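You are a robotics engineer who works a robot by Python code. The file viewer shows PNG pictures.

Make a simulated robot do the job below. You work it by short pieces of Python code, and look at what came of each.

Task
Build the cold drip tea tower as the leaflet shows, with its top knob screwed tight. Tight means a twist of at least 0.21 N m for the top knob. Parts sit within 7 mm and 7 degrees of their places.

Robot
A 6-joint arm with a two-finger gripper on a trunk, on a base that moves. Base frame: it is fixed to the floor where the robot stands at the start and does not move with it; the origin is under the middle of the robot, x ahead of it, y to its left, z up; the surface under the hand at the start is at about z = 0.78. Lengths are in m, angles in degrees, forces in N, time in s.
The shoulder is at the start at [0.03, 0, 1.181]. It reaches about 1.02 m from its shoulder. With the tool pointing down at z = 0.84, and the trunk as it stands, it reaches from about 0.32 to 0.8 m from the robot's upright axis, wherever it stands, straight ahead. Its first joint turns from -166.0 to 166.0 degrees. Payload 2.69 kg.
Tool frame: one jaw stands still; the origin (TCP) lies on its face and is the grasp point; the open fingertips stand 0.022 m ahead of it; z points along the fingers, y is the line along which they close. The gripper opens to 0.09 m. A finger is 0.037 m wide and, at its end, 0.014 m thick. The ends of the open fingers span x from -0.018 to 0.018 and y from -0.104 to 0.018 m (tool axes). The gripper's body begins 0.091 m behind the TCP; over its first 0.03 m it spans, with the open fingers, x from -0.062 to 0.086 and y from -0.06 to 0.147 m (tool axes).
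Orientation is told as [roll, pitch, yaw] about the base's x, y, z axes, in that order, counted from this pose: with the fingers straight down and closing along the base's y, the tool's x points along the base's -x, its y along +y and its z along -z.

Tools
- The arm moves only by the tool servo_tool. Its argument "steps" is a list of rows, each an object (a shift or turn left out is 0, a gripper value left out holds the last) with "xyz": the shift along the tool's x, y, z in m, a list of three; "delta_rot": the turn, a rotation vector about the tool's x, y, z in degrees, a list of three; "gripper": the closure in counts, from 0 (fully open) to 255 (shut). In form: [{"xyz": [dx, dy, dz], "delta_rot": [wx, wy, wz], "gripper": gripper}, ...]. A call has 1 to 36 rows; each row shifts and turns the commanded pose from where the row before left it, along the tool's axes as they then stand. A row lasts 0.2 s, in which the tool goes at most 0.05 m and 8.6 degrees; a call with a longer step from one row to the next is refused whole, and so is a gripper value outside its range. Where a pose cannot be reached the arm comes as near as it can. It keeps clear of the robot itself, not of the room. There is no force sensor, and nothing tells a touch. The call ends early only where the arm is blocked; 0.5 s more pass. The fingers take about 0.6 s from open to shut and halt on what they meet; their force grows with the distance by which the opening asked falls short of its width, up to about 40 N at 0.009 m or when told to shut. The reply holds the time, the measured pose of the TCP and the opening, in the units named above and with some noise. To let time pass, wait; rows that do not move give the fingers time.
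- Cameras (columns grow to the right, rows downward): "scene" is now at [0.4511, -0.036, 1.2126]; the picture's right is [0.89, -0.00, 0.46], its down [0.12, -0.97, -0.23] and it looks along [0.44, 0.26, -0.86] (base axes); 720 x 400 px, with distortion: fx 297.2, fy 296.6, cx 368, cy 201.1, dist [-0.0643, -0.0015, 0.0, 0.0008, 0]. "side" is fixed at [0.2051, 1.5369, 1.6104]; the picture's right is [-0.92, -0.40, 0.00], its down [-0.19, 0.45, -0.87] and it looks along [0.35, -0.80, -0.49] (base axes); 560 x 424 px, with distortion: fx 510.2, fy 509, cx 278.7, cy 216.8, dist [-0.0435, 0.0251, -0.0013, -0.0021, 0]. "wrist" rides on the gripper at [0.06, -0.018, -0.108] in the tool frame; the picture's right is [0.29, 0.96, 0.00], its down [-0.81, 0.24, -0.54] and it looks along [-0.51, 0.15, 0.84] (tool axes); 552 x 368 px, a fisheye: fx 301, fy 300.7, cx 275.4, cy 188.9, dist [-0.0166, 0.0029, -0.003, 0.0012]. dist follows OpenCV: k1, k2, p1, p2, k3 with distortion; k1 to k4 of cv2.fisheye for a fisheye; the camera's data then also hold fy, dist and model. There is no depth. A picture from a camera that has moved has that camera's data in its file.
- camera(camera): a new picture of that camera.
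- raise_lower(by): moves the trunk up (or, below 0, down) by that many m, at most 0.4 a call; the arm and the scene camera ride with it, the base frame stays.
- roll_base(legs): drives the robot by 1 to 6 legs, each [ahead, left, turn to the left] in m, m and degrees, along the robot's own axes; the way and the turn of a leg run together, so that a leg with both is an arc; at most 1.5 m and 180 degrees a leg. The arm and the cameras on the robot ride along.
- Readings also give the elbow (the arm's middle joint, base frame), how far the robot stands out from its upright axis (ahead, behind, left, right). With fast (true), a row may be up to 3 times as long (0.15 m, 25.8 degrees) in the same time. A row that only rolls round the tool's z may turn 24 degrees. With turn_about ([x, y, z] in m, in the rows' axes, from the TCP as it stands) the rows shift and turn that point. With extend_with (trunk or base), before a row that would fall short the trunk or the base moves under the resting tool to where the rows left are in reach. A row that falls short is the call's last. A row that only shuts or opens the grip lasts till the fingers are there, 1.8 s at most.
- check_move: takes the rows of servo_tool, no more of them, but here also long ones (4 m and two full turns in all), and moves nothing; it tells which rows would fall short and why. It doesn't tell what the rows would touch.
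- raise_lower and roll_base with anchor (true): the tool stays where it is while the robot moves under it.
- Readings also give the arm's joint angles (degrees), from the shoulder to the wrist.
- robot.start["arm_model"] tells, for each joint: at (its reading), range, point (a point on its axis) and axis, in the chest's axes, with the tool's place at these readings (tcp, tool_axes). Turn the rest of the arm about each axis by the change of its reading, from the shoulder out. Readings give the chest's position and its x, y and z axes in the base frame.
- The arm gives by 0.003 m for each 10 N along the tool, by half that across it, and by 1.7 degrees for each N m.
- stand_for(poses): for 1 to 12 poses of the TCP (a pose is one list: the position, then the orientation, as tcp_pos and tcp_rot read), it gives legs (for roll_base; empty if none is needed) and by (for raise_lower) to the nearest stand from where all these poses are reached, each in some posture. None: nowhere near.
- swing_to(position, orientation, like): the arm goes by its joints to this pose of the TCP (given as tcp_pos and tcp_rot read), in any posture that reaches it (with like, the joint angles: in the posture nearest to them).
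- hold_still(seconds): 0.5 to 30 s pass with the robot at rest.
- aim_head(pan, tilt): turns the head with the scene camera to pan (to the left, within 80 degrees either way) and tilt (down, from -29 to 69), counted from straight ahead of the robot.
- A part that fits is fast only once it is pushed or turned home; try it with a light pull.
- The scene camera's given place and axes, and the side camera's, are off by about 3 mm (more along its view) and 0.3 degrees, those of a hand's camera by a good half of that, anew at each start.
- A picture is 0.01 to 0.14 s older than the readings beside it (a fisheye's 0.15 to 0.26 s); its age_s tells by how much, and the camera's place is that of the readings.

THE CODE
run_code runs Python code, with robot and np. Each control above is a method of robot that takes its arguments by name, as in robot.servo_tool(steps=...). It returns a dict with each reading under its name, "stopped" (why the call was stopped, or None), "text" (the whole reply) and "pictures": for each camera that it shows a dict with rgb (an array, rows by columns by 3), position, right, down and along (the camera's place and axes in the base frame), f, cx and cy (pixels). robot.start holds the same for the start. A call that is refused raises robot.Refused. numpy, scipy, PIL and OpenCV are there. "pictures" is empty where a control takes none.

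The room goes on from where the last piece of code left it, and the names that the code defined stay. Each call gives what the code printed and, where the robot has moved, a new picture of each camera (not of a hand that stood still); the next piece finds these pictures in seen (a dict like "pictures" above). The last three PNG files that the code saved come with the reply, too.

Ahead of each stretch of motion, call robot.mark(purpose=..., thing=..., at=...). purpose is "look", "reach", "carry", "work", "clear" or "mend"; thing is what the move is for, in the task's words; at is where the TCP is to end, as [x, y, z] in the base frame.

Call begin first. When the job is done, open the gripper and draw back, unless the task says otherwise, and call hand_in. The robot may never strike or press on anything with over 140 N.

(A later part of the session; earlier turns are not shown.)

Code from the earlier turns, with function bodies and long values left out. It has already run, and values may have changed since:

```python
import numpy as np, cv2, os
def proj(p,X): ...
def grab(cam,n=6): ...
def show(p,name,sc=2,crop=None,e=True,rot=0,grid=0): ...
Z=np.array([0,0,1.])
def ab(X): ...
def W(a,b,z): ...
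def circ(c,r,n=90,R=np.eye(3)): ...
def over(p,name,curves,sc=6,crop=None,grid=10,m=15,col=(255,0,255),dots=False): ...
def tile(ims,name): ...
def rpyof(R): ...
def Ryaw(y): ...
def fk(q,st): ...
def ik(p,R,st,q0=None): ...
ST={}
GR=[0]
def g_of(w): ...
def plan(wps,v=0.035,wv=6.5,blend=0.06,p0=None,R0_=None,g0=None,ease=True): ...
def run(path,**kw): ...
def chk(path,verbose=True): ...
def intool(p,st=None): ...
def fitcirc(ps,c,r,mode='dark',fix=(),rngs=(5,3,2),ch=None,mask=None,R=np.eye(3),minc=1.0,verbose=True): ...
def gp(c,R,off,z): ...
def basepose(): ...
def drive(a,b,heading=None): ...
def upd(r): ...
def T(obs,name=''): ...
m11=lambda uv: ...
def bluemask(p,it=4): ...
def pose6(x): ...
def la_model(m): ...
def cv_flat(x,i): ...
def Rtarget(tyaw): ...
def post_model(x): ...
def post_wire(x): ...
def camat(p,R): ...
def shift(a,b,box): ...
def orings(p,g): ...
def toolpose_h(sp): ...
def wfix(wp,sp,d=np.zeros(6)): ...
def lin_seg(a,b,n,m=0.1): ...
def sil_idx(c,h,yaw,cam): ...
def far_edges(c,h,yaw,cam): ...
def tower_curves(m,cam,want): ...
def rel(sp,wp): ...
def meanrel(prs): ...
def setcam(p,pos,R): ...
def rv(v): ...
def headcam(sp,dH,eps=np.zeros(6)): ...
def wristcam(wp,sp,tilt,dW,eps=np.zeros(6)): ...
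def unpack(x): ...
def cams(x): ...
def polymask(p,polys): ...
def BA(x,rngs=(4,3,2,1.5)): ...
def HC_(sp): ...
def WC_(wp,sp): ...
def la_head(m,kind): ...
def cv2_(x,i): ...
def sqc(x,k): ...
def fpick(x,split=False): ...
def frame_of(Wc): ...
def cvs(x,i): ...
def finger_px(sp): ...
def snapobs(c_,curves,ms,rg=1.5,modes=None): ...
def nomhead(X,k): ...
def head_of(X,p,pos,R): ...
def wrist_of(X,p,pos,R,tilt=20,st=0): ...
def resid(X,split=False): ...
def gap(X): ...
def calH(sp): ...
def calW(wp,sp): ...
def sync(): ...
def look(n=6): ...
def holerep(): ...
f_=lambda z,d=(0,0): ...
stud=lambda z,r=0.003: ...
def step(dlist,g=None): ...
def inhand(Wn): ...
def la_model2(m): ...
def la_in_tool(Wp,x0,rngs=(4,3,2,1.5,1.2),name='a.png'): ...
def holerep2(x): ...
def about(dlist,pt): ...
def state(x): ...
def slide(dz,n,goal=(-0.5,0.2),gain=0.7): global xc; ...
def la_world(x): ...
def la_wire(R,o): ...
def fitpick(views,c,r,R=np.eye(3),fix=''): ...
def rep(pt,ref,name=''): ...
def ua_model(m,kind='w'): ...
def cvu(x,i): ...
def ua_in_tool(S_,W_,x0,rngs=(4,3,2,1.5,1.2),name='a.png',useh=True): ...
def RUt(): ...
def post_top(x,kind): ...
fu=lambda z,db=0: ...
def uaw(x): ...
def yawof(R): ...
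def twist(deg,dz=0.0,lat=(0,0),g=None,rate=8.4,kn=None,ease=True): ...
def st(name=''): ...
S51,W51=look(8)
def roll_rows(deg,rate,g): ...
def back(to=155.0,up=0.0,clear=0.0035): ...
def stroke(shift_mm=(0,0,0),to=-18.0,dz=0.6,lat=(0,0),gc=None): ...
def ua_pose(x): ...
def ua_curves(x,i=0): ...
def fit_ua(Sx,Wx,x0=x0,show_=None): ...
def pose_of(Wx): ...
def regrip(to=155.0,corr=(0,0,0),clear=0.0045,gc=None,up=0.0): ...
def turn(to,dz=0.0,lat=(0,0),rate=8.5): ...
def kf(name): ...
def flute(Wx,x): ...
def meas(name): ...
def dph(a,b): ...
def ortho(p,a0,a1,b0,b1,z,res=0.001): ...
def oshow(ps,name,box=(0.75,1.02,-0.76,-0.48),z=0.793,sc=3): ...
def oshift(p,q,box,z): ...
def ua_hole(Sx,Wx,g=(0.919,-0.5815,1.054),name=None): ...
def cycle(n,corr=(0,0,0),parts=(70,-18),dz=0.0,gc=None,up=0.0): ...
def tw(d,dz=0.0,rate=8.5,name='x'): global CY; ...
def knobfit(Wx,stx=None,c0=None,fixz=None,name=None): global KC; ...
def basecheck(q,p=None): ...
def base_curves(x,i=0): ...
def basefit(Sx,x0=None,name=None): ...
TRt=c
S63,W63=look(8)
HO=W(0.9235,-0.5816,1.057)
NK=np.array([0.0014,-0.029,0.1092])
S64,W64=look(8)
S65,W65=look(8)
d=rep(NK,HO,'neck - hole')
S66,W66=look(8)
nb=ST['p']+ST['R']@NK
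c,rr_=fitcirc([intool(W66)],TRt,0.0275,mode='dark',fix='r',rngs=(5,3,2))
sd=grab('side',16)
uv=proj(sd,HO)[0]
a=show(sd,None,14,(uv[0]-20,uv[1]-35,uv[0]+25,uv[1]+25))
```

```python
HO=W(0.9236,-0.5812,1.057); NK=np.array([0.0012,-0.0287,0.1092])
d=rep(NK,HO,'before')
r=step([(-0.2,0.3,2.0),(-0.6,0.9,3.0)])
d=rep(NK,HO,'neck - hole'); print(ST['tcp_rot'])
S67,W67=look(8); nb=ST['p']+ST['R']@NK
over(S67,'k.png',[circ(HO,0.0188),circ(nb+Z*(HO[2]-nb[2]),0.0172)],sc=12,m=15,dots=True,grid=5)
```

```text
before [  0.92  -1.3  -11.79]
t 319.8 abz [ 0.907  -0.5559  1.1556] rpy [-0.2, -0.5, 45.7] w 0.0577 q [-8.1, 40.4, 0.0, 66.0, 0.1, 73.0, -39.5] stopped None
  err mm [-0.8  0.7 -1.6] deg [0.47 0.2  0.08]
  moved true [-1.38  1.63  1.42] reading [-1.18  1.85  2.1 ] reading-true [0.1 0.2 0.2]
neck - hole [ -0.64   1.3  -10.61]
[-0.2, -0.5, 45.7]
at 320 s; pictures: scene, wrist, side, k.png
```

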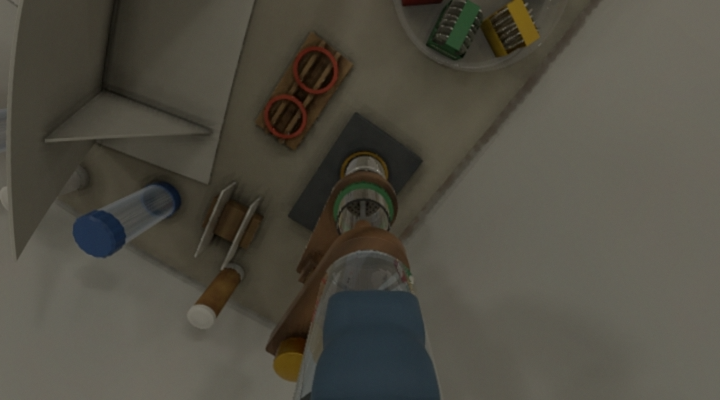

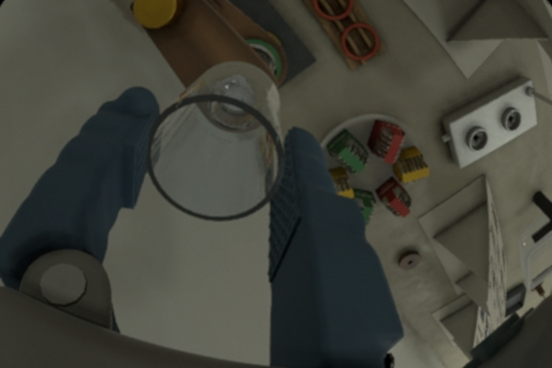

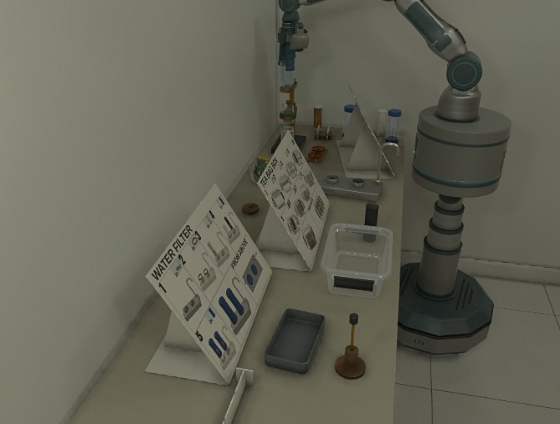

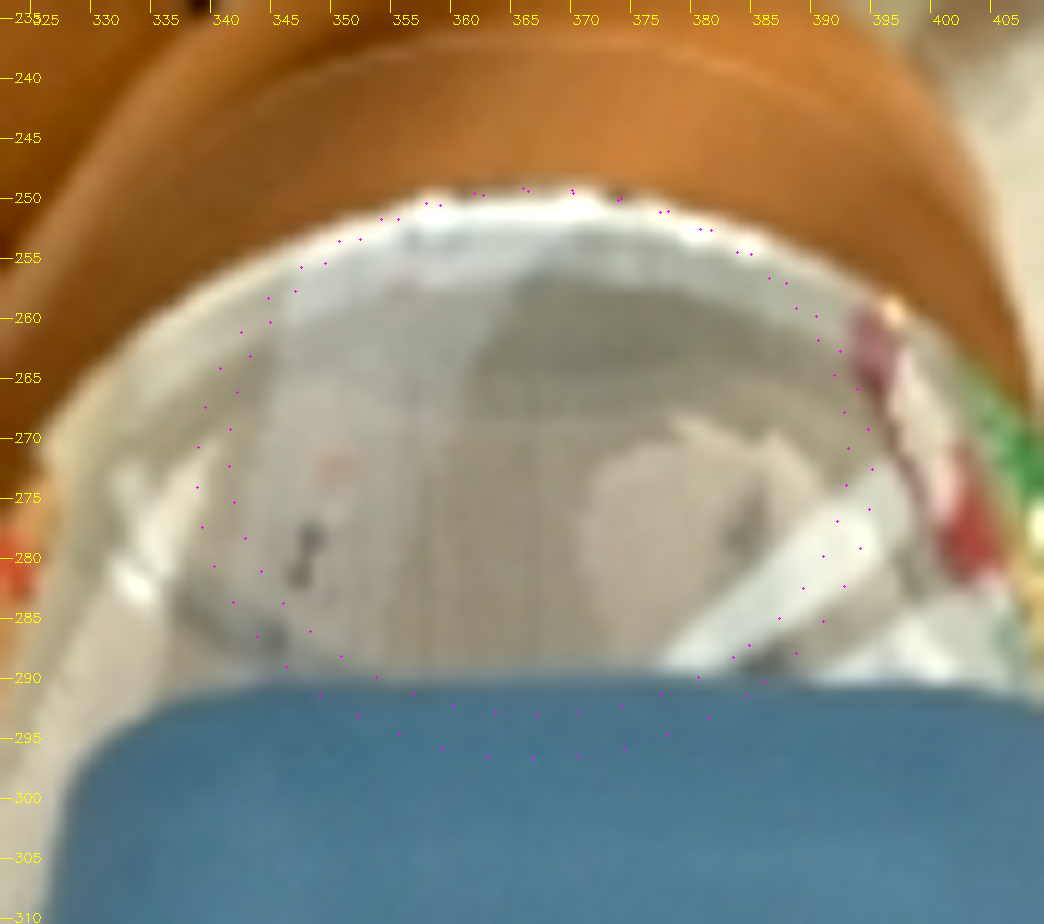

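```python
r=step([(0.3,-0.3,-0.8),(0.3,-0.3,-2.5),(0.3,-0.3,-5)])
d=rep(NK,HO,'neck - hole'); print(ST['tcp_rot'])
S68,W68=look(8); nb=ST['p']+ST['R']@NK
over(S68,'k.png',[circ(HO,0.0188),circ(nb+Z*(HO[2]-nb[2]),0.0172)],sc=12,m=15,dots=True,grid=5)
```

```text
t 320.5 abz [ 0.9079 -0.556   1.1547] rpy [-0.1, -0.2, 45.7] w 0.0577 q [-8.0, 41.0, 0.0, 65.2, 0.2, 73.5, -39.5] stopped None
  err mm [0.6 0.2 4.2] deg [ 0.05  0.26 -0.02]
  moved true [ 0.86 -0.11 -0.82] reading [ 0.17 -1.25 -1.4 ] reading-true [-0.6 -1.  -0.3]
neck - hole [ -0.24   1.37 -11.54]
[-0.1, -0.2, 45.7]
at 321 s; pictures: scene, wrist, side, k.png
```

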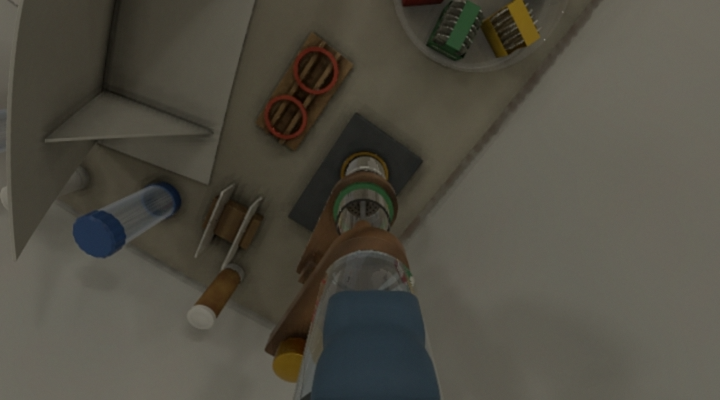

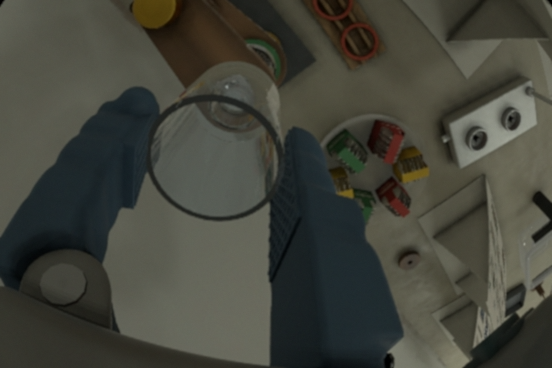

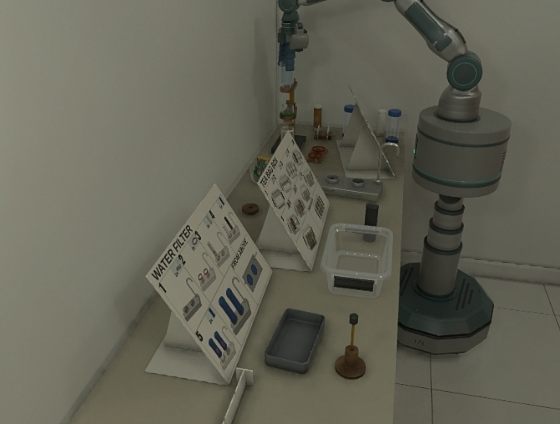

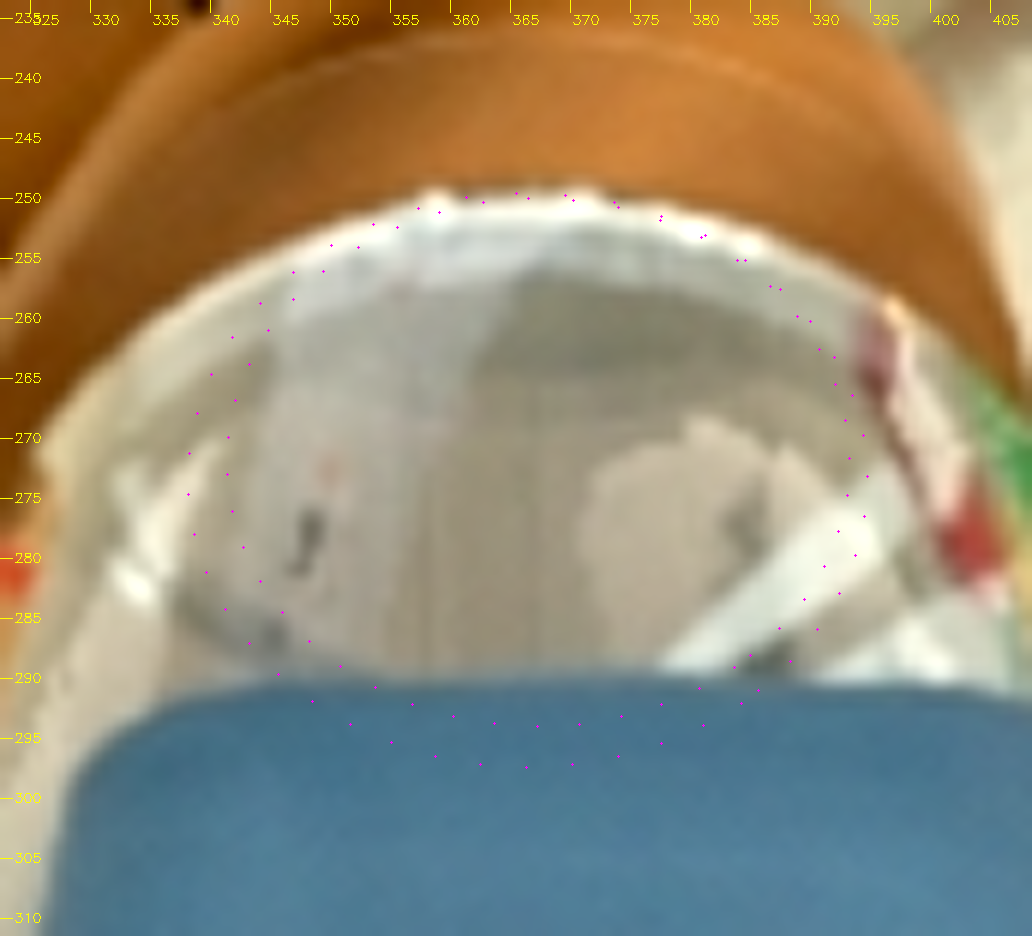

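```python
r=step([(0.0,0.0,2.6),(0.2,-0.5,2.8)])
d=rep(NK,HO,'neck - hole'); print(ST['tcp_rot'])
```

```text
t 321.1 abz [ 0.9083 -0.5562  1.155 ] rpy [0.2, -0.1, 45.7] w 0.0577 q [-8.0, 41.1, 0.0, 65.0, 0.3, 73.7, -39.6] stopped None
  err mm [ 0.2  0.3 -2.6] deg [0.06 0.12 0.  ]
  moved true [ 0.43 -0.2   0.21] reading [ 0.38 -0.17  0.1 ] reading-true [-0.6 -0.9 -0.5]
neck - hole [ -0.02   1.32 -11.38]
[0.2, -0.1, 45.7]
at 321 s; pictures: scene, wrist, side
```

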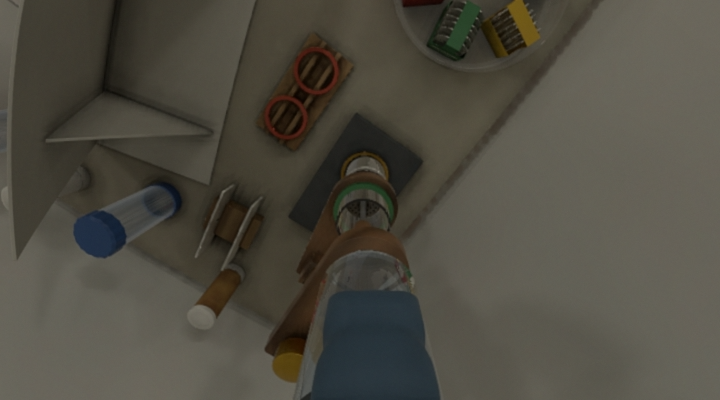

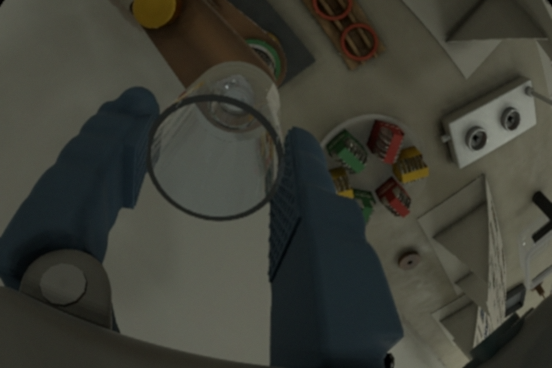

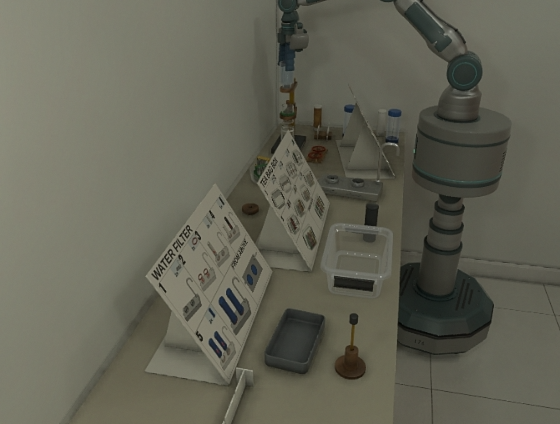

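```python
r=step([(0.05,-0.5,0.3),(0.1,-1.0,0.3)])
d=rep(NK,HO,'neck - hole'); print(ST['tcp_rot'])
```

```text
t 321.7 abz [ 0.9087 -0.5585  1.1536] rpy [0.1, -0.2, 45.8] w 0.0577 q [-7.8, 41.0, 0.0, 65.3, 0.2, 73.4, -39.8] stopped None
  err mm [ 0.3 -1.3 -1.7] deg [-0.01 -0.11  0.01]
  moved true [ 0.43 -2.32 -1.37] reading [ 1.15 -0.93 -2.  ] reading-true [ 0.1  0.5 -1.1]
neck - hole [  0.61  -1.06 -12.72]
[0.1, -0.2, 45.8]
at 322 s; pictures: scene, wrist, side
```

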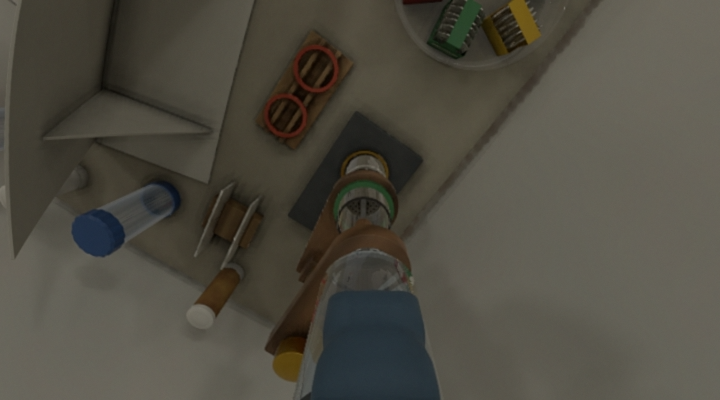

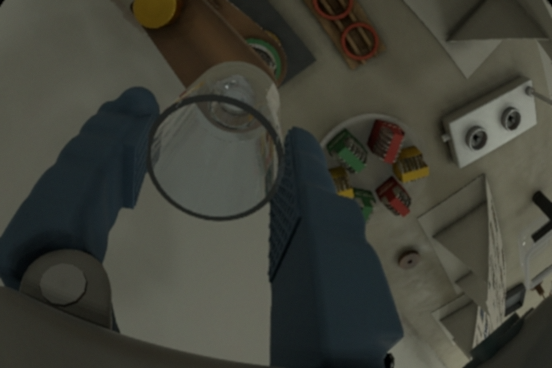

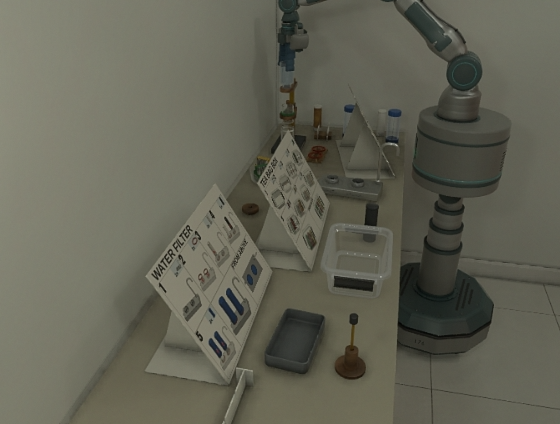

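```python
r=step([(0,0.1,-2),(0,0.1,-4.5)])
d=rep(NK,HO,'neck - hole'); print(ST['tcp_rot'])
if d[2]<-15.8:
    z0=d[2]; r=step([(0,0,-3),(0,0,-6.5)]); d=rep(NK,HO,'neck - hole'); print(ST['tcp_rot'])
    if d[2]<z0-5.5:
        z0=d[2]; r=step([(0,0,-2.5),(0,0,-5)]); d=rep(NK,HO,'neck - hole'); print(ST['tcp_rot'])
S69,W69=look(8); nb=ST['p']+ST['R']@NK
a=over(S69,None,[circ(HO,0.0283),circ(nb+Z*0.029,0.0286)],sc=7,m=15,dots=True,grid=5)
sd=grab('side',16); uv=proj(sd,HO)[0]; b=show(sd,None,14,(uv[0]-20,uv[1]-35,uv[0]+25,uv[1]+25))
tile([a,b],'k.png')
```

```text
t 322.5 abz [ 0.9077 -0.5577  1.1487] rpy [0.0, -0.2, 45.7] w 0.0577 q [-7.9, 40.9, 0.0, 66.2, 0.2, 72.5, -39.7] stopped None
  err mm [-1.   0.8 -0.4] deg [-0.03 -0.06 -0.  ]
  moved true [-0.99  0.85 -4.91] reading [-0.74 -0.68 -3.8 ] reading-true [ 0.4 -1.1  0. ]
neck - hole [ -0.29  -0.29 -17.59]
[0.0, -0.2, 45.7]
t 323.3 abz [ 0.9077 -0.5577  1.1434] rpy [0.0, -0.2, 45.8] w 0.0577 q [-7.9, 41.1, 0.0, 66.7, 0.2, 71.7, -39.7] stopped None
  err mm [-0.   0.   1.3] deg [ 0.01 -0.07  0.01]
  moved true [-0.    0.02 -5.24] reading [ 0.78  0.36 -5.3 ] reading-true [ 1.1 -0.7 -0. ]
neck - hole [ -0.15  -0.27 -22.81]
[0.0, -0.2, 45.8]
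at 323 s; pictures: scene, wrist, side, k.png
```

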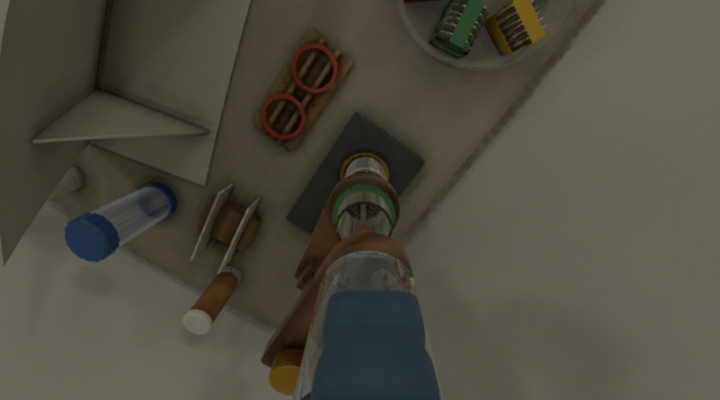

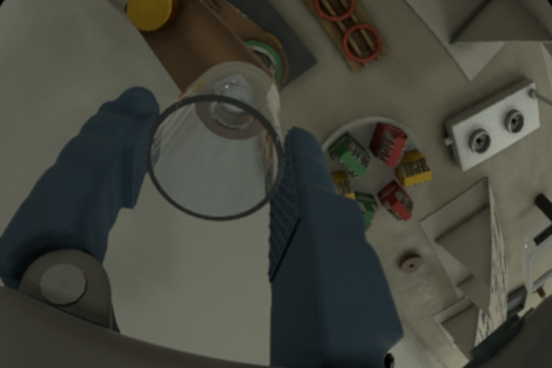

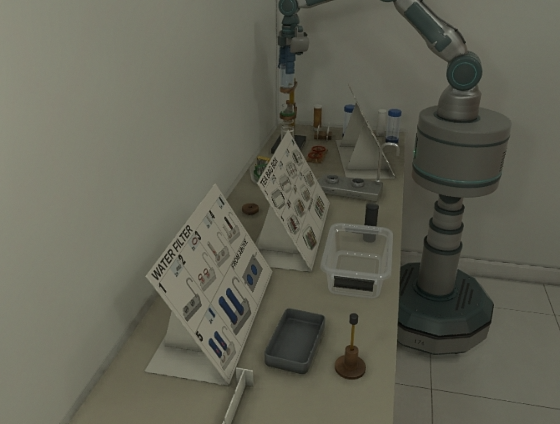

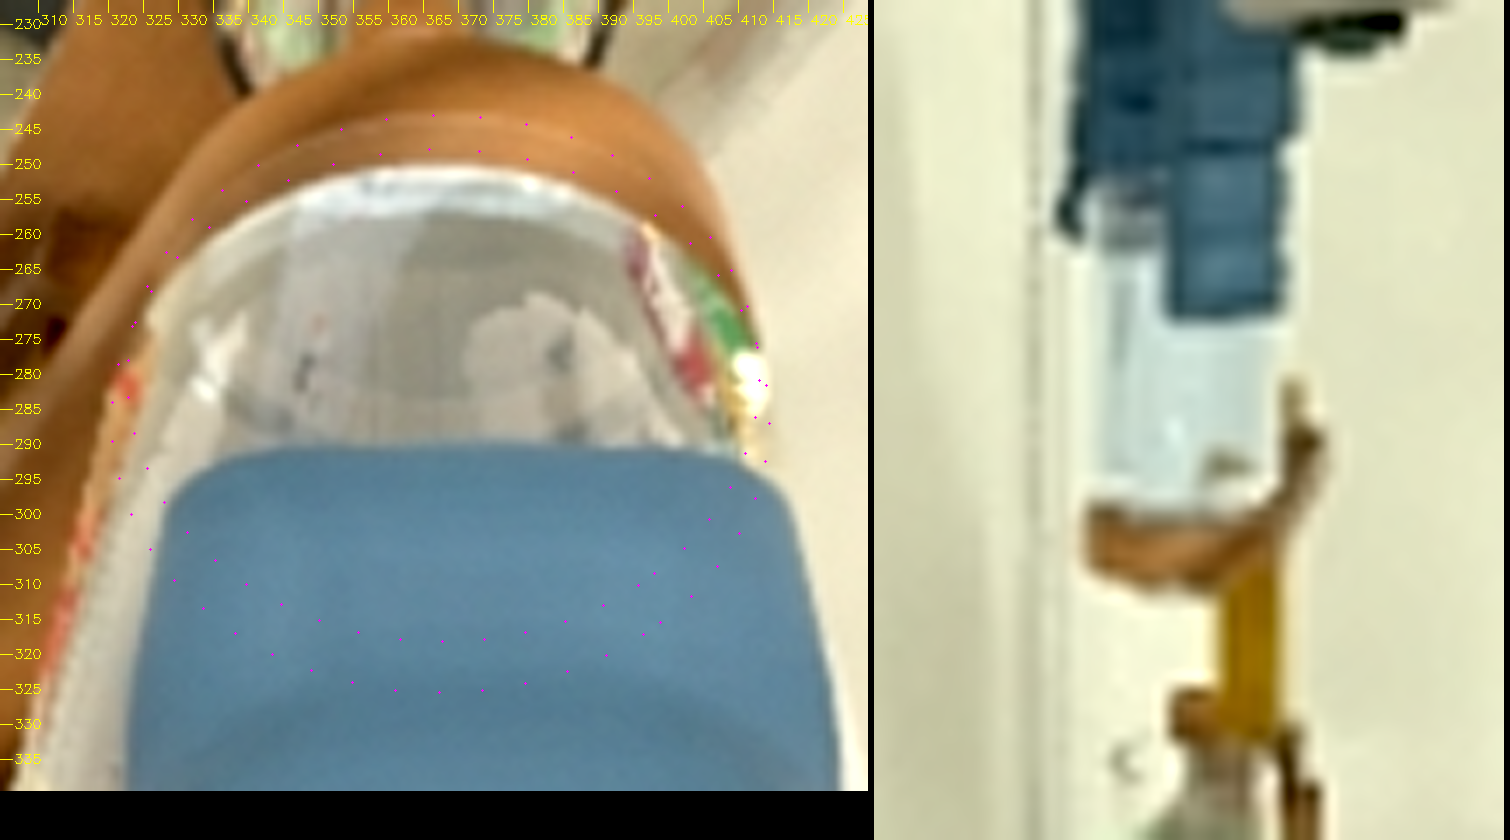

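```python
z0=d[2]; r=step([(0,0,-1.5),(0,0,-3)]); d=rep(NK,HO,'neck - hole'); print(ST['tcp_rot'])
if d[2]<z0-2.3:
    z0=d[2]; r=step([(0,0,-1.5),(0,0,-3.5)]); d=rep(NK,HO,'neck - hole'); print(ST['tcp_rot'])
S70,W70=look(8); nb=ST['p']+ST['R']@NK
a=over(S70,None,[circ(HO,0.0283),circ(nb+Z*0.029,0.0286)],sc=7,m=15,dots=True,grid=5)
sd=grab('side',16); uv=proj(sd,HO)[0]; b=show(sd,None,14,(uv[0]-20,uv[1]-35,uv[0]+25,uv[1]+25))
tile([a,b],'k.png')
```

```text
t 323.9 abz [ 0.9079 -0.557   1.1396] rpy [0.0, -0.2, 45.7] w 0.0577 q [-7.9, 41.2, 0.0, 67.0, 0.2, 71.4, -39.6] stopped None
  err mm [ 0.1  0.7 -0.9] deg [-0.01  0.07 -0.01]
  moved true [ 0.14  0.67 -3.86] reading [-0.76  0.85 -3.8 ] reading-true [ 0.2 -0.5  0. ]
neck - hole [ -0.14   0.4  -26.69]
[0.0, -0.2, 45.7]
t 324.5 abz [ 0.9073 -0.5572  1.1371] rpy [0.1, -0.1, 45.8] w 0.0577 q [-7.9, 41.4, 0.0, 67.2, 0.2, 71.1, -39.6] stopped None
  err mm [-0.5 -0.2  1. ] deg [-0.    0.08  0.01]
  moved true [-0.53 -0.2  -2.48] reading [-0.8   0.05 -1.5 ] reading-true [-0.  -0.3  1. ]
neck - hole [ -0.82   0.23 -29.2 ]
[0.1, -0.1, 45.8]
at 325 s; pictures: scene, wrist, side, k.png
```

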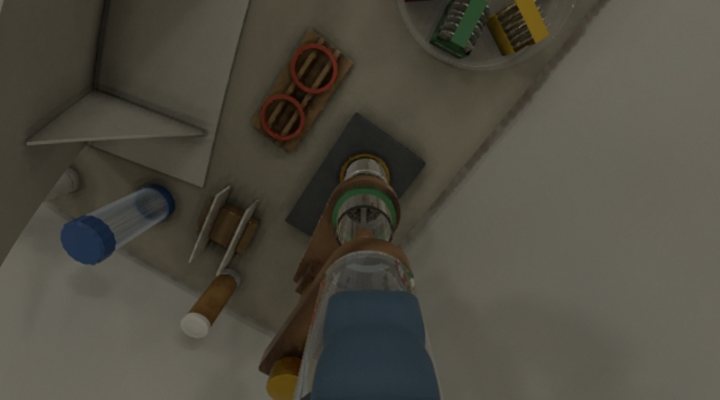

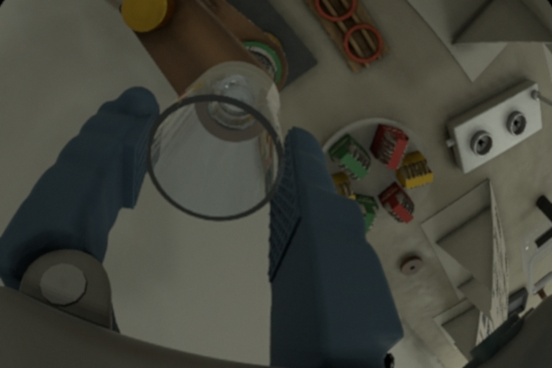

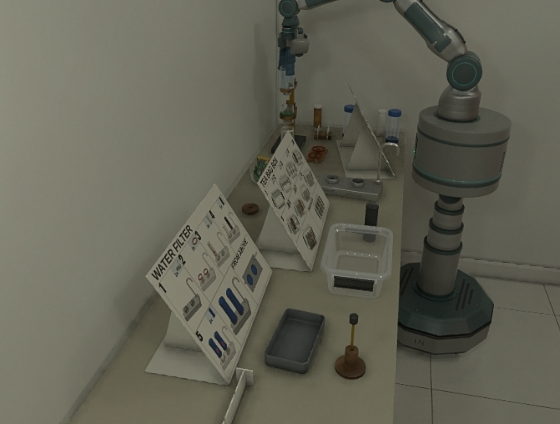

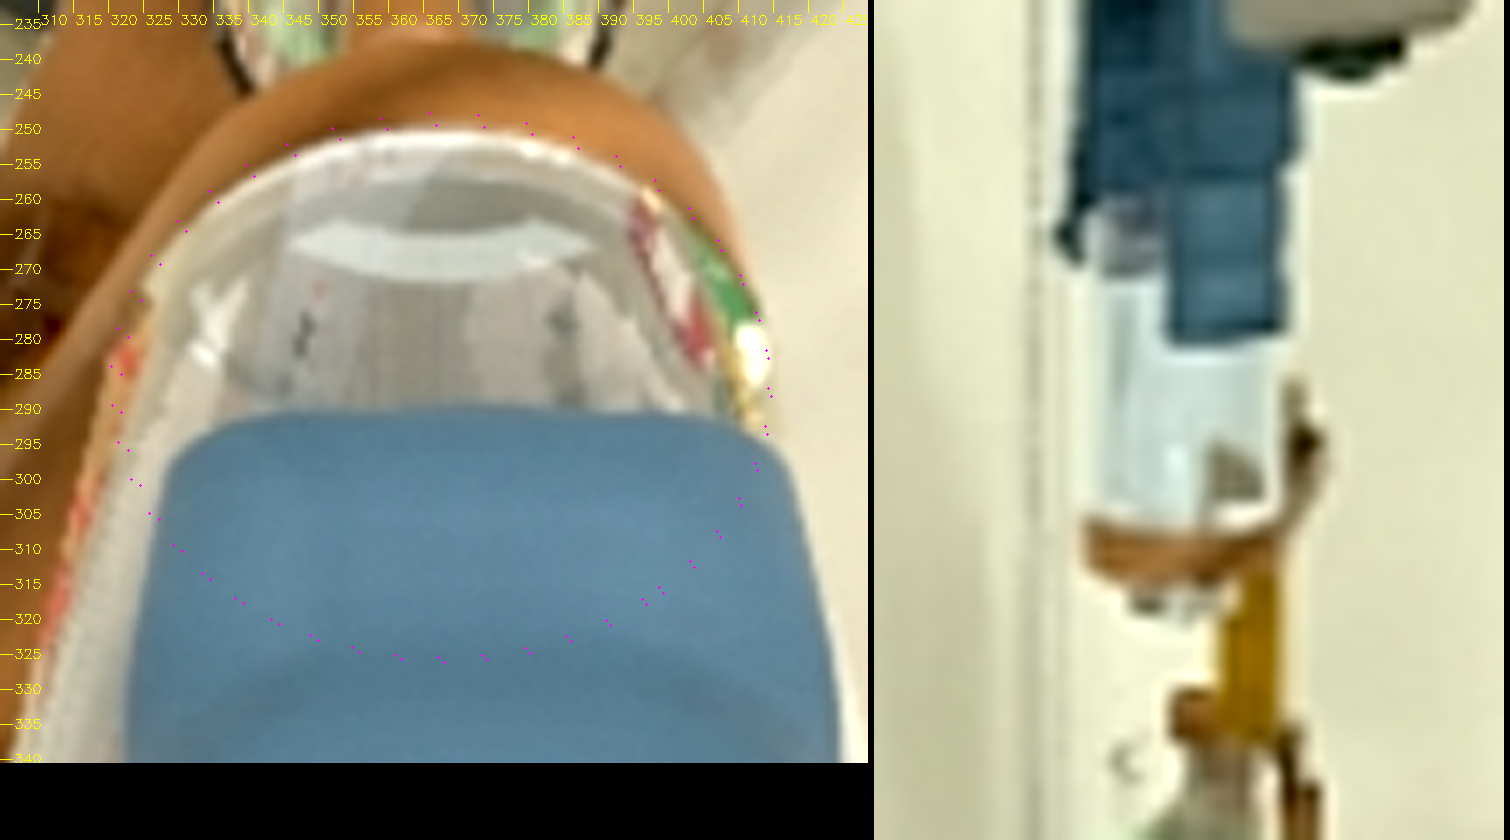

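```python
LID=W(0.9247,0.002,0.7965)
def reach(base_b,dz,poses,base_a=0.2065):
    s=dict(ST); bp=ab(basepose()[0]); sh=W(base_a-bp[0],base_b-bp[1],dz); s['chest position']=(np.array(ST['chest position'])+sh).tolist()
    out=[]
    for p,R in poses:
        q,e=ik(p,R,s,None); out.append((q.round(0).tolist(),round(e,4),ab(fk(q,s)[2][3]).round(2).tolist()))
    return out
poses=[(gp(LID,Ryaw(5),0.03,0.805),Ryaw(5)),(gp(HO,Ryaw(30),0.03,1.21),Ryaw(30)),(gp(HO,Ryaw(30),0.008,1.33),Ryaw(30))]
for bb in (-0.27,-0.30,-0.33):
    for dz in (0,0.06,0.12):
        print(bb,dz); [print('   ',o) for o in reach(bb,dz,poses)]
print(robot.stand_for(poses=[list(p)+list(rpyof(R)) for p,R in poses[:2]])['text'])
```

```text
-0.27 0
    ([-36.0, 81.0, 0.0, 40.0, 0.0, 59.0, 19.0], np.float64(0.0), [0.61, -0.11, 1.2])
    ([11.0, 55.0, 0.0, 31.0, 0.0, 94.0, -53.0], np.float64(0.0), [0.57, -0.41, 1.38])
    ([12.0, 56.0, 0.0, 12.0, 0.0, 105.0, -54.0], np.float64(0.0364), [0.57, -0.42, 1.37])
-0.27 0.06
    ([-36.0, 90.0, 0.0, 31.0, 0.0, 59.0, 19.0], np.float64(0.0), [0.61, -0.11, 1.2])
    ([11.0, 53.0, 0.0, 43.0, 0.0, 83.0, -53.0], np.float64(0.0), [0.56, -0.41, 1.45])
    ([12.0, 60.0, 0.0, 12.0, 0.0, 104.0, -54.0], np.float64(0.0186), [0.58, -0.42, 1.41])
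-0.27 0.12
    ([-36.0, 103.0, 0.0, 12.0, 0.0, 64.0, 19.0], np.float64(0.0042), [0.59, -0.12, 1.17])
    ([11.0, 54.0, 0.0, 50.0, 0.0, 75.0, -53.0], np.float64(0.0), [0.57, -0.41, 1.5])
    ([12.0, 64.0, 0.0, 12.0, 0.0, 103.0, -54.0], np.float64(0.0036), [0.59, -0.43, 1.44])
-0.3 0
    ([-38.0, 85.0, 0.0, 32.0, -0.0, 63.0, 21.0], np.float64(0.0), [0.61, -0.12, 1.18])
    ([8.0, 51.0, 0.0, 39.0, 0.0, 90.0, -51.0], np.float64(0.0), [0.56, -0.42, 1.41])
    ([10.0, 56.0, 0.0, 12.0, 0.0, 106.0, -52.0], np.float64(0.0295), [0.57, -0.44, 1.38])
-0.3 0.06
    ([-38.0, 99.0, 0.0, 12.0, -0.0, 69.0, 21.0], np.float64(0.0007), [0.59, -0.13, 1.14])
    ([8.0, 50.0, 0.0, 49.0, 0.0, 81.0, -51.0], np.float64(0.0), [0.56, -0.42, 1.47])
    ([10.0, 60.0, 0.0, 12.0, 0.0, 106.0, -52.0], np.float64(0.0115), [0.59, -0.44, 1.41])
-0.3 0.12
    ([-38.0, 103.0, 0.0, 12.0, -0.0, 62.0, 21.0], np.float64(0.0122), [0.59, -0.13, 1.17])
    ([8.0, 52.0, 0.0, 55.0, 0.0, 73.0, -51.0], np.float64(0.0), [0.56, -0.42, 1.52])
    ([10.0, 58.0, 0.0, 25.0, 0.0, 97.0, -52.0], np.float64(0.0), [0.58, -0.44, 1.48])
-0.33 0
    ([-40.0, 94.0, 0.0, 12.0, -0.0, 74.0, 23.0], np.float64(0.0011), [0.59, -0.14, 1.11])
    ([6.0, 48.0, 0.0, 44.0, 0.0, 88.0, -48.0], np.float64(0.0), [0.55, -0.44, 1.42])
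    ([7.0, 55.0, 0.0, 12.0, 0.0, 108.0, -50.0], np.float64(0.0233), [0.58, -0.45, 1.38])
-0.33 0.06
    ([-40.0, 99.0, 0.0, 12.0, -0.0, 67.0, 23.0], np.float64(0.0095), [0.59, -0.15, 1.14])
    ([6.0, 48.0, 0.0, 53.0, 0.0, 79.0, -48.0], np.float64(0.0), [0.55, -0.44, 1.48])
    ([7.0, 60.0, 0.0, 12.0, 0.0, 107.0, -50.0], np.float64(0.005), [0.59, -0.46, 1.41])
-0.33 0.12
    ([-40.0, 103.0, 0.0, 12.0, -0.0, 61.0, 23.0], np.float64(0.021), [0.58, -0.15, 1.17])
    ([6.0, 50.0, 0.0, 59.0, 0.0, 71.0, -48.0], np.float64(0.0), [0.56, -0.44, 1.53])
    ([7.0, 53.0, 0.0, 34.0, 0.0, 92.0, -50.0], np.float64(0.0), [0.57, -0.45, 1.51])
legs: [[0.0, 0.375, 0.0]]
by: 0.1
at 325 s; pictures: scene, wrist, side
```

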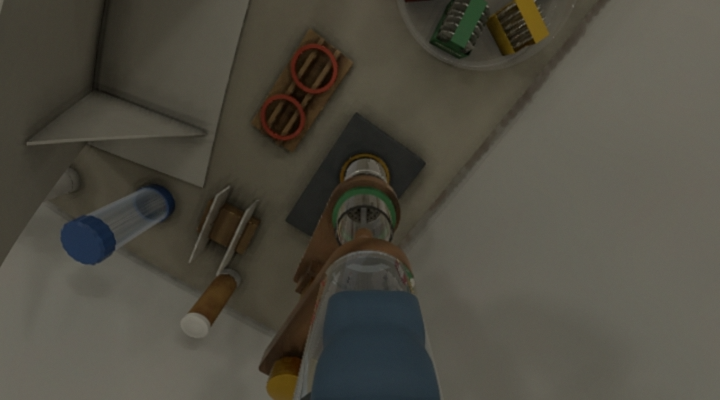

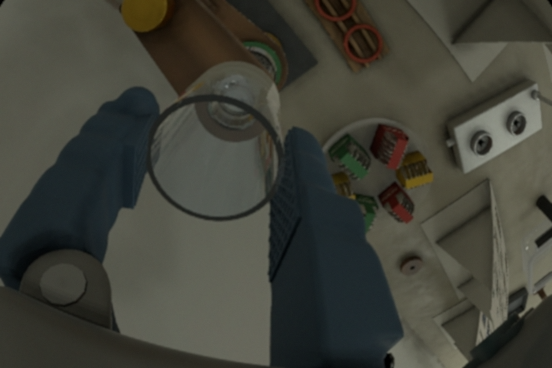

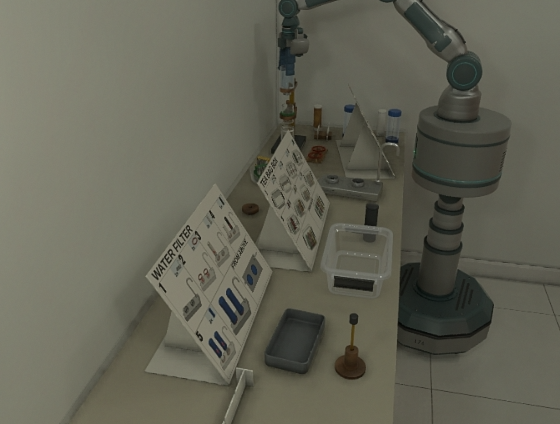

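```python
Rc=ST['R'].copy(); p0=ST['p'].copy(); G1=g_of(0.073)
pu=p0+Rc[:,1]*0.004; pu[2]=1.205
robot.mark(purpose='clear',thing='water tank',at=pu.tolist())
path=[(p0,Rc,GR[0]),(p0,Rc,G1)]+plan([(p0+Rc[:,1]*0.004+Z*0.004,Rc,G1),(pu,Rc,G1)],v=0.022,blend=0.004,p0=p0,R0_=Rc,g0=G1)[1:]
r=run(path); r=upd(robot.hold_still(seconds=0.5))
S71,W71=look(8)
TK,rk=fitcirc([S71,W71],HO+Z*0.084,0.0275,mode='dark',rngs=(5,3,2))
print('tank rim - hole',(ab(TK-HO)*1000).round(1))
cv=[circ(TK,0.0275),circ(HO,0.0283)]
sd=grab('side',16); uv=proj(sd,HO)[0]; b=show(sd,None,9,(uv[0]-20,uv[1]-40,uv[0]+25,uv[1]+55))
tile([over(S71,None,cv,sc=4,m=25,dots=True),over(W71,None,cv,sc=5,m=15,dots=True),b],'k.png')
s=dict(ST); bp=ab(basepose()[0]); s['chest position']=(np.array(ST['chest position'])+W(0,-0.268-bp[1],0)).tolist()
q,e=ik(*poses[0],s); pts=fk(q,s)[2]; print([ab(x).round(3) for x in pts])
```

```text
t 326.5 abz [ 0.904  -0.5558  1.2042] rpy [0.1, -0.1, 45.7] w 0.0724 q [-8.0, 39.1, 0.0, 60.9, 0.2, 79.7, -39.5] stopped None
  err mm [-1.  -1.8 -0.8] deg [ 0.    0.07 -0.01]
fit [ 1.014  -0.4034  1.1414  0.0274] ab [ 0.9235 -0.5815  1.1414] n 134 med res 0.1
tank rim - hole [-0.1 -0.3 84.4]
[array([ 0.24 , -0.272,  1.008]), array([ 0.24 , -0.272,  1.181]), array([ 0.35 , -0.223,  1.2  ]), array([ 0.612, -0.106,  1.206]), array([ 0.724, -0.056,  1.177]), array([0.922, 0.032, 1.043]), array([0.922, 0.032, 0.973])]
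at 327 s; pictures: scene, wrist, side, k.png
```

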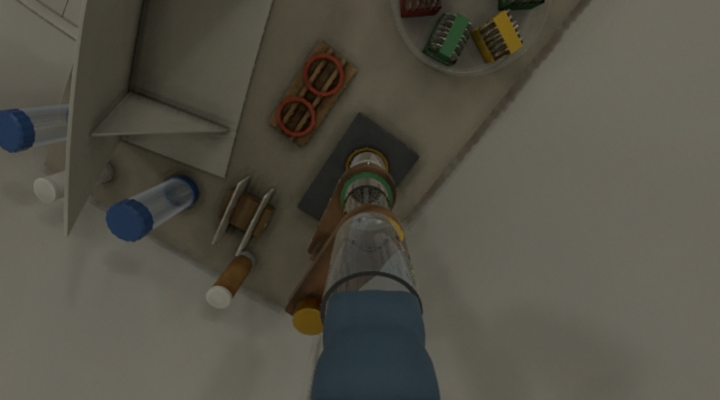

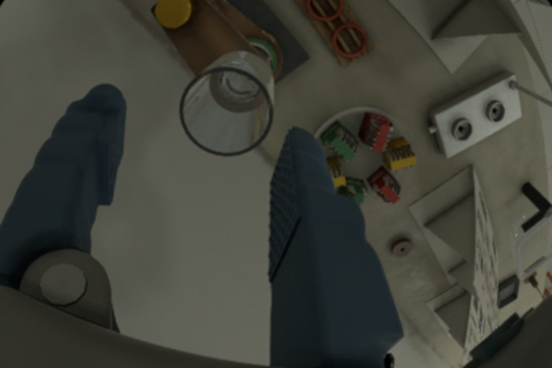

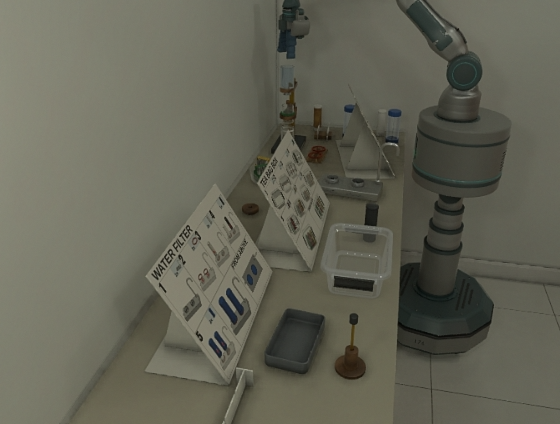

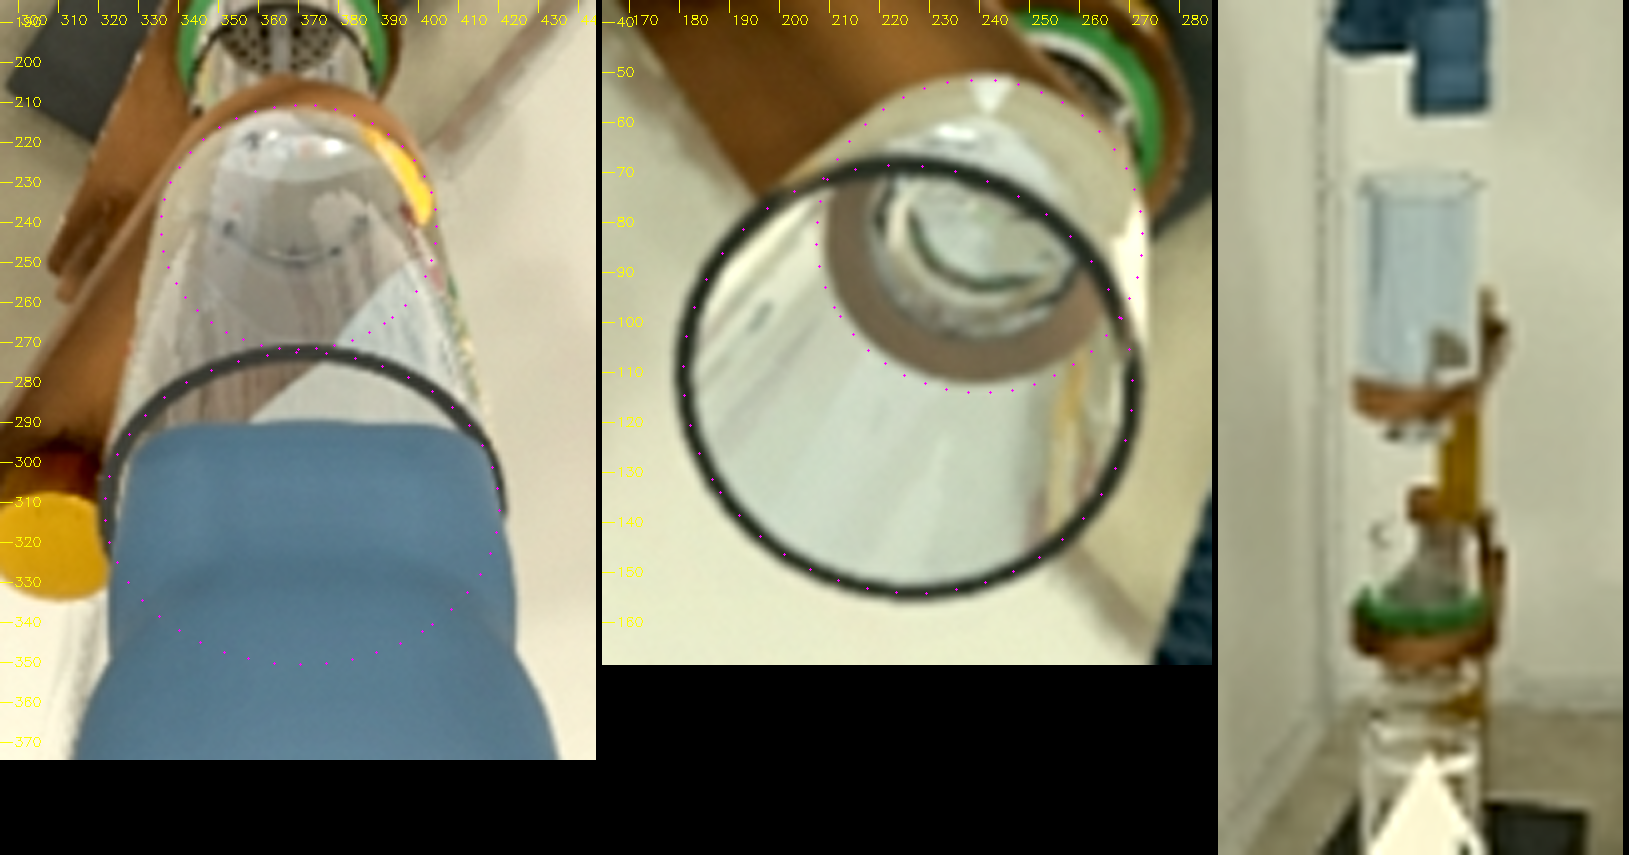

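```python
def clear_leaf(bb,dz,pose):
    s=dict(ST); bp=ab(basepose()[0]); s['chest position']=(np.array(ST['chest position'])+W(0,bb-bp[1],dz)).tolist()
    q,e=ik(*pose,s); pts=fk(q,s)[2]
    F=np.vstack([np.linspace(pts[3],pts[4],20),np.linspace(pts[4],pts[5],40)]); L=np.linspace(W(0.817,-0.107,1.043),W(0.81,0.306,1.043),200)
    return round(float(np.min(np.linalg.norm(F[:,None]-L[None],axis=2))),3),round(q[3]),round(e,4)
for bb in (-0.15,-0.18,-0.21,-0.24,-0.27):
    for dz in (0,0.06,0.13):
        o=reach(bb,dz,poses[1:2]); print(bb,dz,clear_leaf(bb,dz,poses[0]),'tank q4',o[0][0][3],round(o[0][1],4))
Xl=T([(W71,(401,247)),(W63,(404,251)),(sd,(250.5,207.5))],'lid')
uv=proj(sd,LID)[0]; show(sd,'sd.png',16,(uv[0]-25,uv[1]-20,uv[0]+25,uv[1]+20),grid=5)
```

```text
-0.15 0 (0.072, 58, np.float64(0.0)) tank q4 12.0 0.0265
-0.15 0.06 (0.075, 53, np.float64(0.0)) tank q4 12.0 0.0149
-0.15 0.13 (0.074, 43, np.float64(0.0)) tank q4 12.0 0.005
-0.18 0 (0.07, 55, np.float64(0.0)) tank q4 12.0 0.0172
-0.18 0.06 (0.072, 49, np.float64(0.0)) tank q4 12.0 0.0054
-0.18 0.13 (0.071, 38, np.float64(0.0)) tank q4 27.0 0.0
-0.21 0 (0.068, 51, np.float64(0.0)) tank q4 12.0 0.0084
-0.21 0.06 (0.069, 45, np.float64(0.0)) tank q4 25.0 0.0
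-0.21 0.13 (0.066, 31, np.float64(0.0)) tank q4 38.0 0.0
-0.24 0 (0.064, 46, np.float64(0.0)) tank q4 11.0 0.0002
-0.24 0.06 (0.065, 39, np.float64(0.0)) tank q4 36.0 0.0
-0.24 0.13 (0.056, 19, np.float64(0.0)) tank q4 45.0 0.0
-0.27 0 (0.06, 40, np.float64(0.0)) tank q4 31.0 0.0
-0.27 0.06 (0.059, 31, np.float64(0.0)) tank q4 43.0 0.0
-0.27 0.13 (0.047, 12, np.float64(0.0064)) tank q4 51.0 0.0
lid [ 0.923  -0.0043  0.7914] [0.0022, 0.0013, 0.0034]
at 327 s; pictures: sd.png
```

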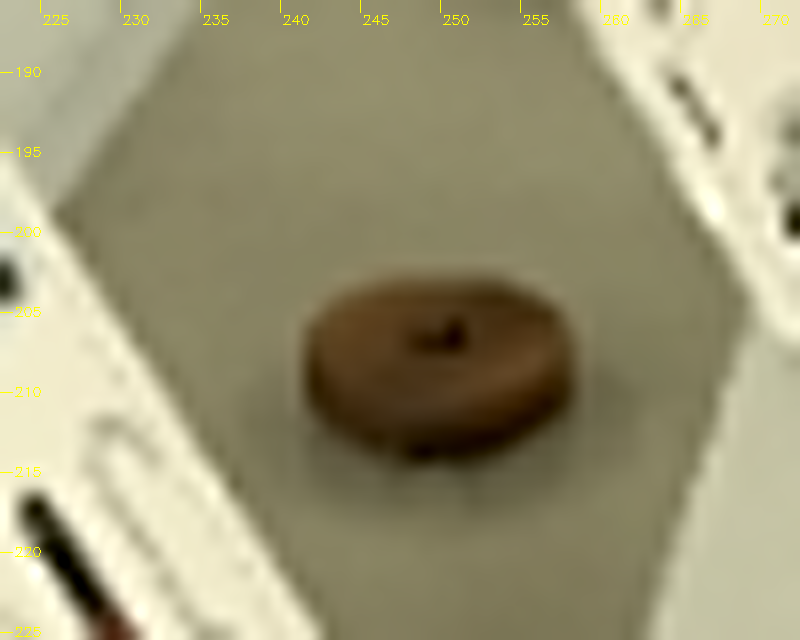

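```python
Rl=Ryaw(5)
robot.mark(purpose='reach',thing='lid',at=gp(LID,Rl,0.03,0.806).tolist())
r=drive(0.2065,-0.20)
ph=gp(LID,Rl,0.029+0.006,0.875); pm=ph.copy(); pm[2]=1.12
wps=[(W(0.918,-0.08,1.17),Ryaw(12),GR[0]),(pm,Rl,GR[0]),(ph,Rl,GR[0])]
path=plan(wps,v=0.04,blend=0.05); print(len(path))
for p,R,g in path: print(ab(p).round(3),round(yawof(R)),end=' ')
chk(path)
```

```text
t 329.4 abz [ 0.9081 -0.2499  1.204 ] rpy [0.1, -0.2, 46.1] w 0.0724 q [-8.1, 39.2, 0.0, 60.8, 0.2, 79.8, -39.5] stopped None
base ab [ 0.2093 -0.1988  0.    ] -1.5 [0.769, 0.27, 0.27, 0.27]
17
[ 0.908 -0.25   1.204] 36 [ 0.909 -0.237  1.201] 34 [ 0.91  -0.211  1.196] 30 [ 0.913 -0.173  1.189] 25 [ 0.915 -0.135  1.181] 20 [ 0.917 -0.097  1.172] 15 [ 0.919 -0.06   1.161] 11 [ 0.92  -0.024  1.146] 9 [0.921 0.009 1.129] 7 [0.921 0.03  1.104] 5 [0.922 0.037 1.07 ] 5 [0.922 0.037 1.031] 5 [0.922 0.037 0.993] 5 [0.922 0.037 0.954] 5 [0.922 0.037 0.915] 5 [0.922 0.037 0.888] 5 [0.922 0.037 0.875] 5 0 [ 0.9081 -0.2499  1.204 ] [ -8.  40.   0.  60.   0.  80. -40.] 0.0 elbow [ 0.53 -0.22  1.47]
4 [ 0.9148 -0.1348  1.181 ] [-18.  42.   0.  60.   0.  78. -14.] 0.0 elbow [ 0.54 -0.17  1.46]
8 [0.9208 0.009  1.1295] [-29.  50.   0.  53.   0.  77.  11.] 0.0 elbow [ 0.56 -0.1   1.41]
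12 [0.9216 0.0369 0.9926] [-32.  58.   0.  58.   0.  64.  15.] 0.0 elbow [ 0.59 -0.08  1.36]
16 [0.9216 0.0369 0.875 ] [-32.  68.   0.  57.   0.  55.  15.] 0.0 elbow [ 0.61 -0.07  1.3 ]
every row is in reach
at 329 s; pictures: scene, wrist, side
```

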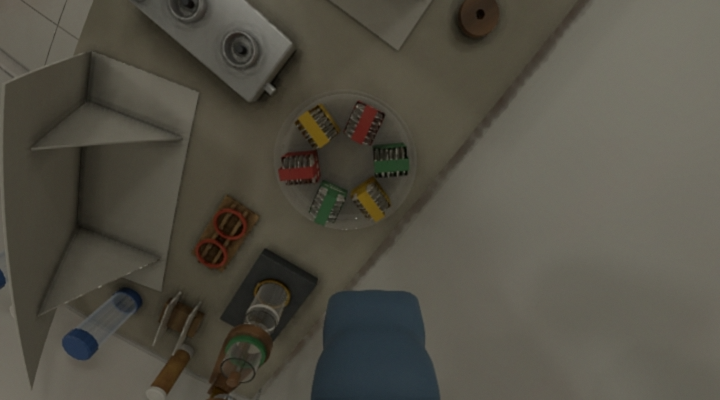

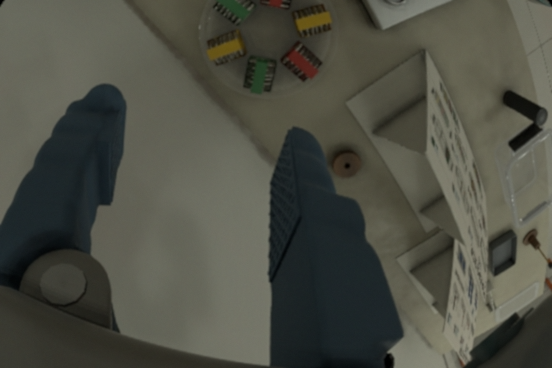

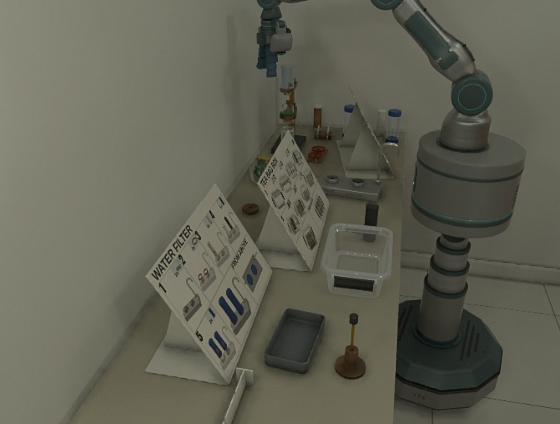

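```python
S72,W72=look(6); sd=grab('side',12)
Xl=T([(S72,(481,14)),(W72,(347,165.5))],'lid top centre')
Le=np.linspace(W(0.817,-0.107,1.043),W(0.81,0.306,1.043),20)
a=over(W72,None,[Le],sc=3.5,crop=(330,20,552,368),dots=False)
pts=[ST['p']+ST['R']@np.array(x) for x in [(0.086,-0.018,-0.12),(0.06,-0.018,-0.108),(0.10,-0.018,-0.13),(0,0,0)]]
uv=proj(sd,ST['p'])[0]
b=over(sd,None,[np.array([x]) for x in pts],sc=12,crop=(uv[0]-30,uv[1]-68,uv[0]+40,uv[1]+15))
tile([a,b],'k.png')
```

```text
lid top centre [ 0.924  -0.0007  0.8048] [0.0004, 0.0004]
at 329 s; pictures: k.png
```

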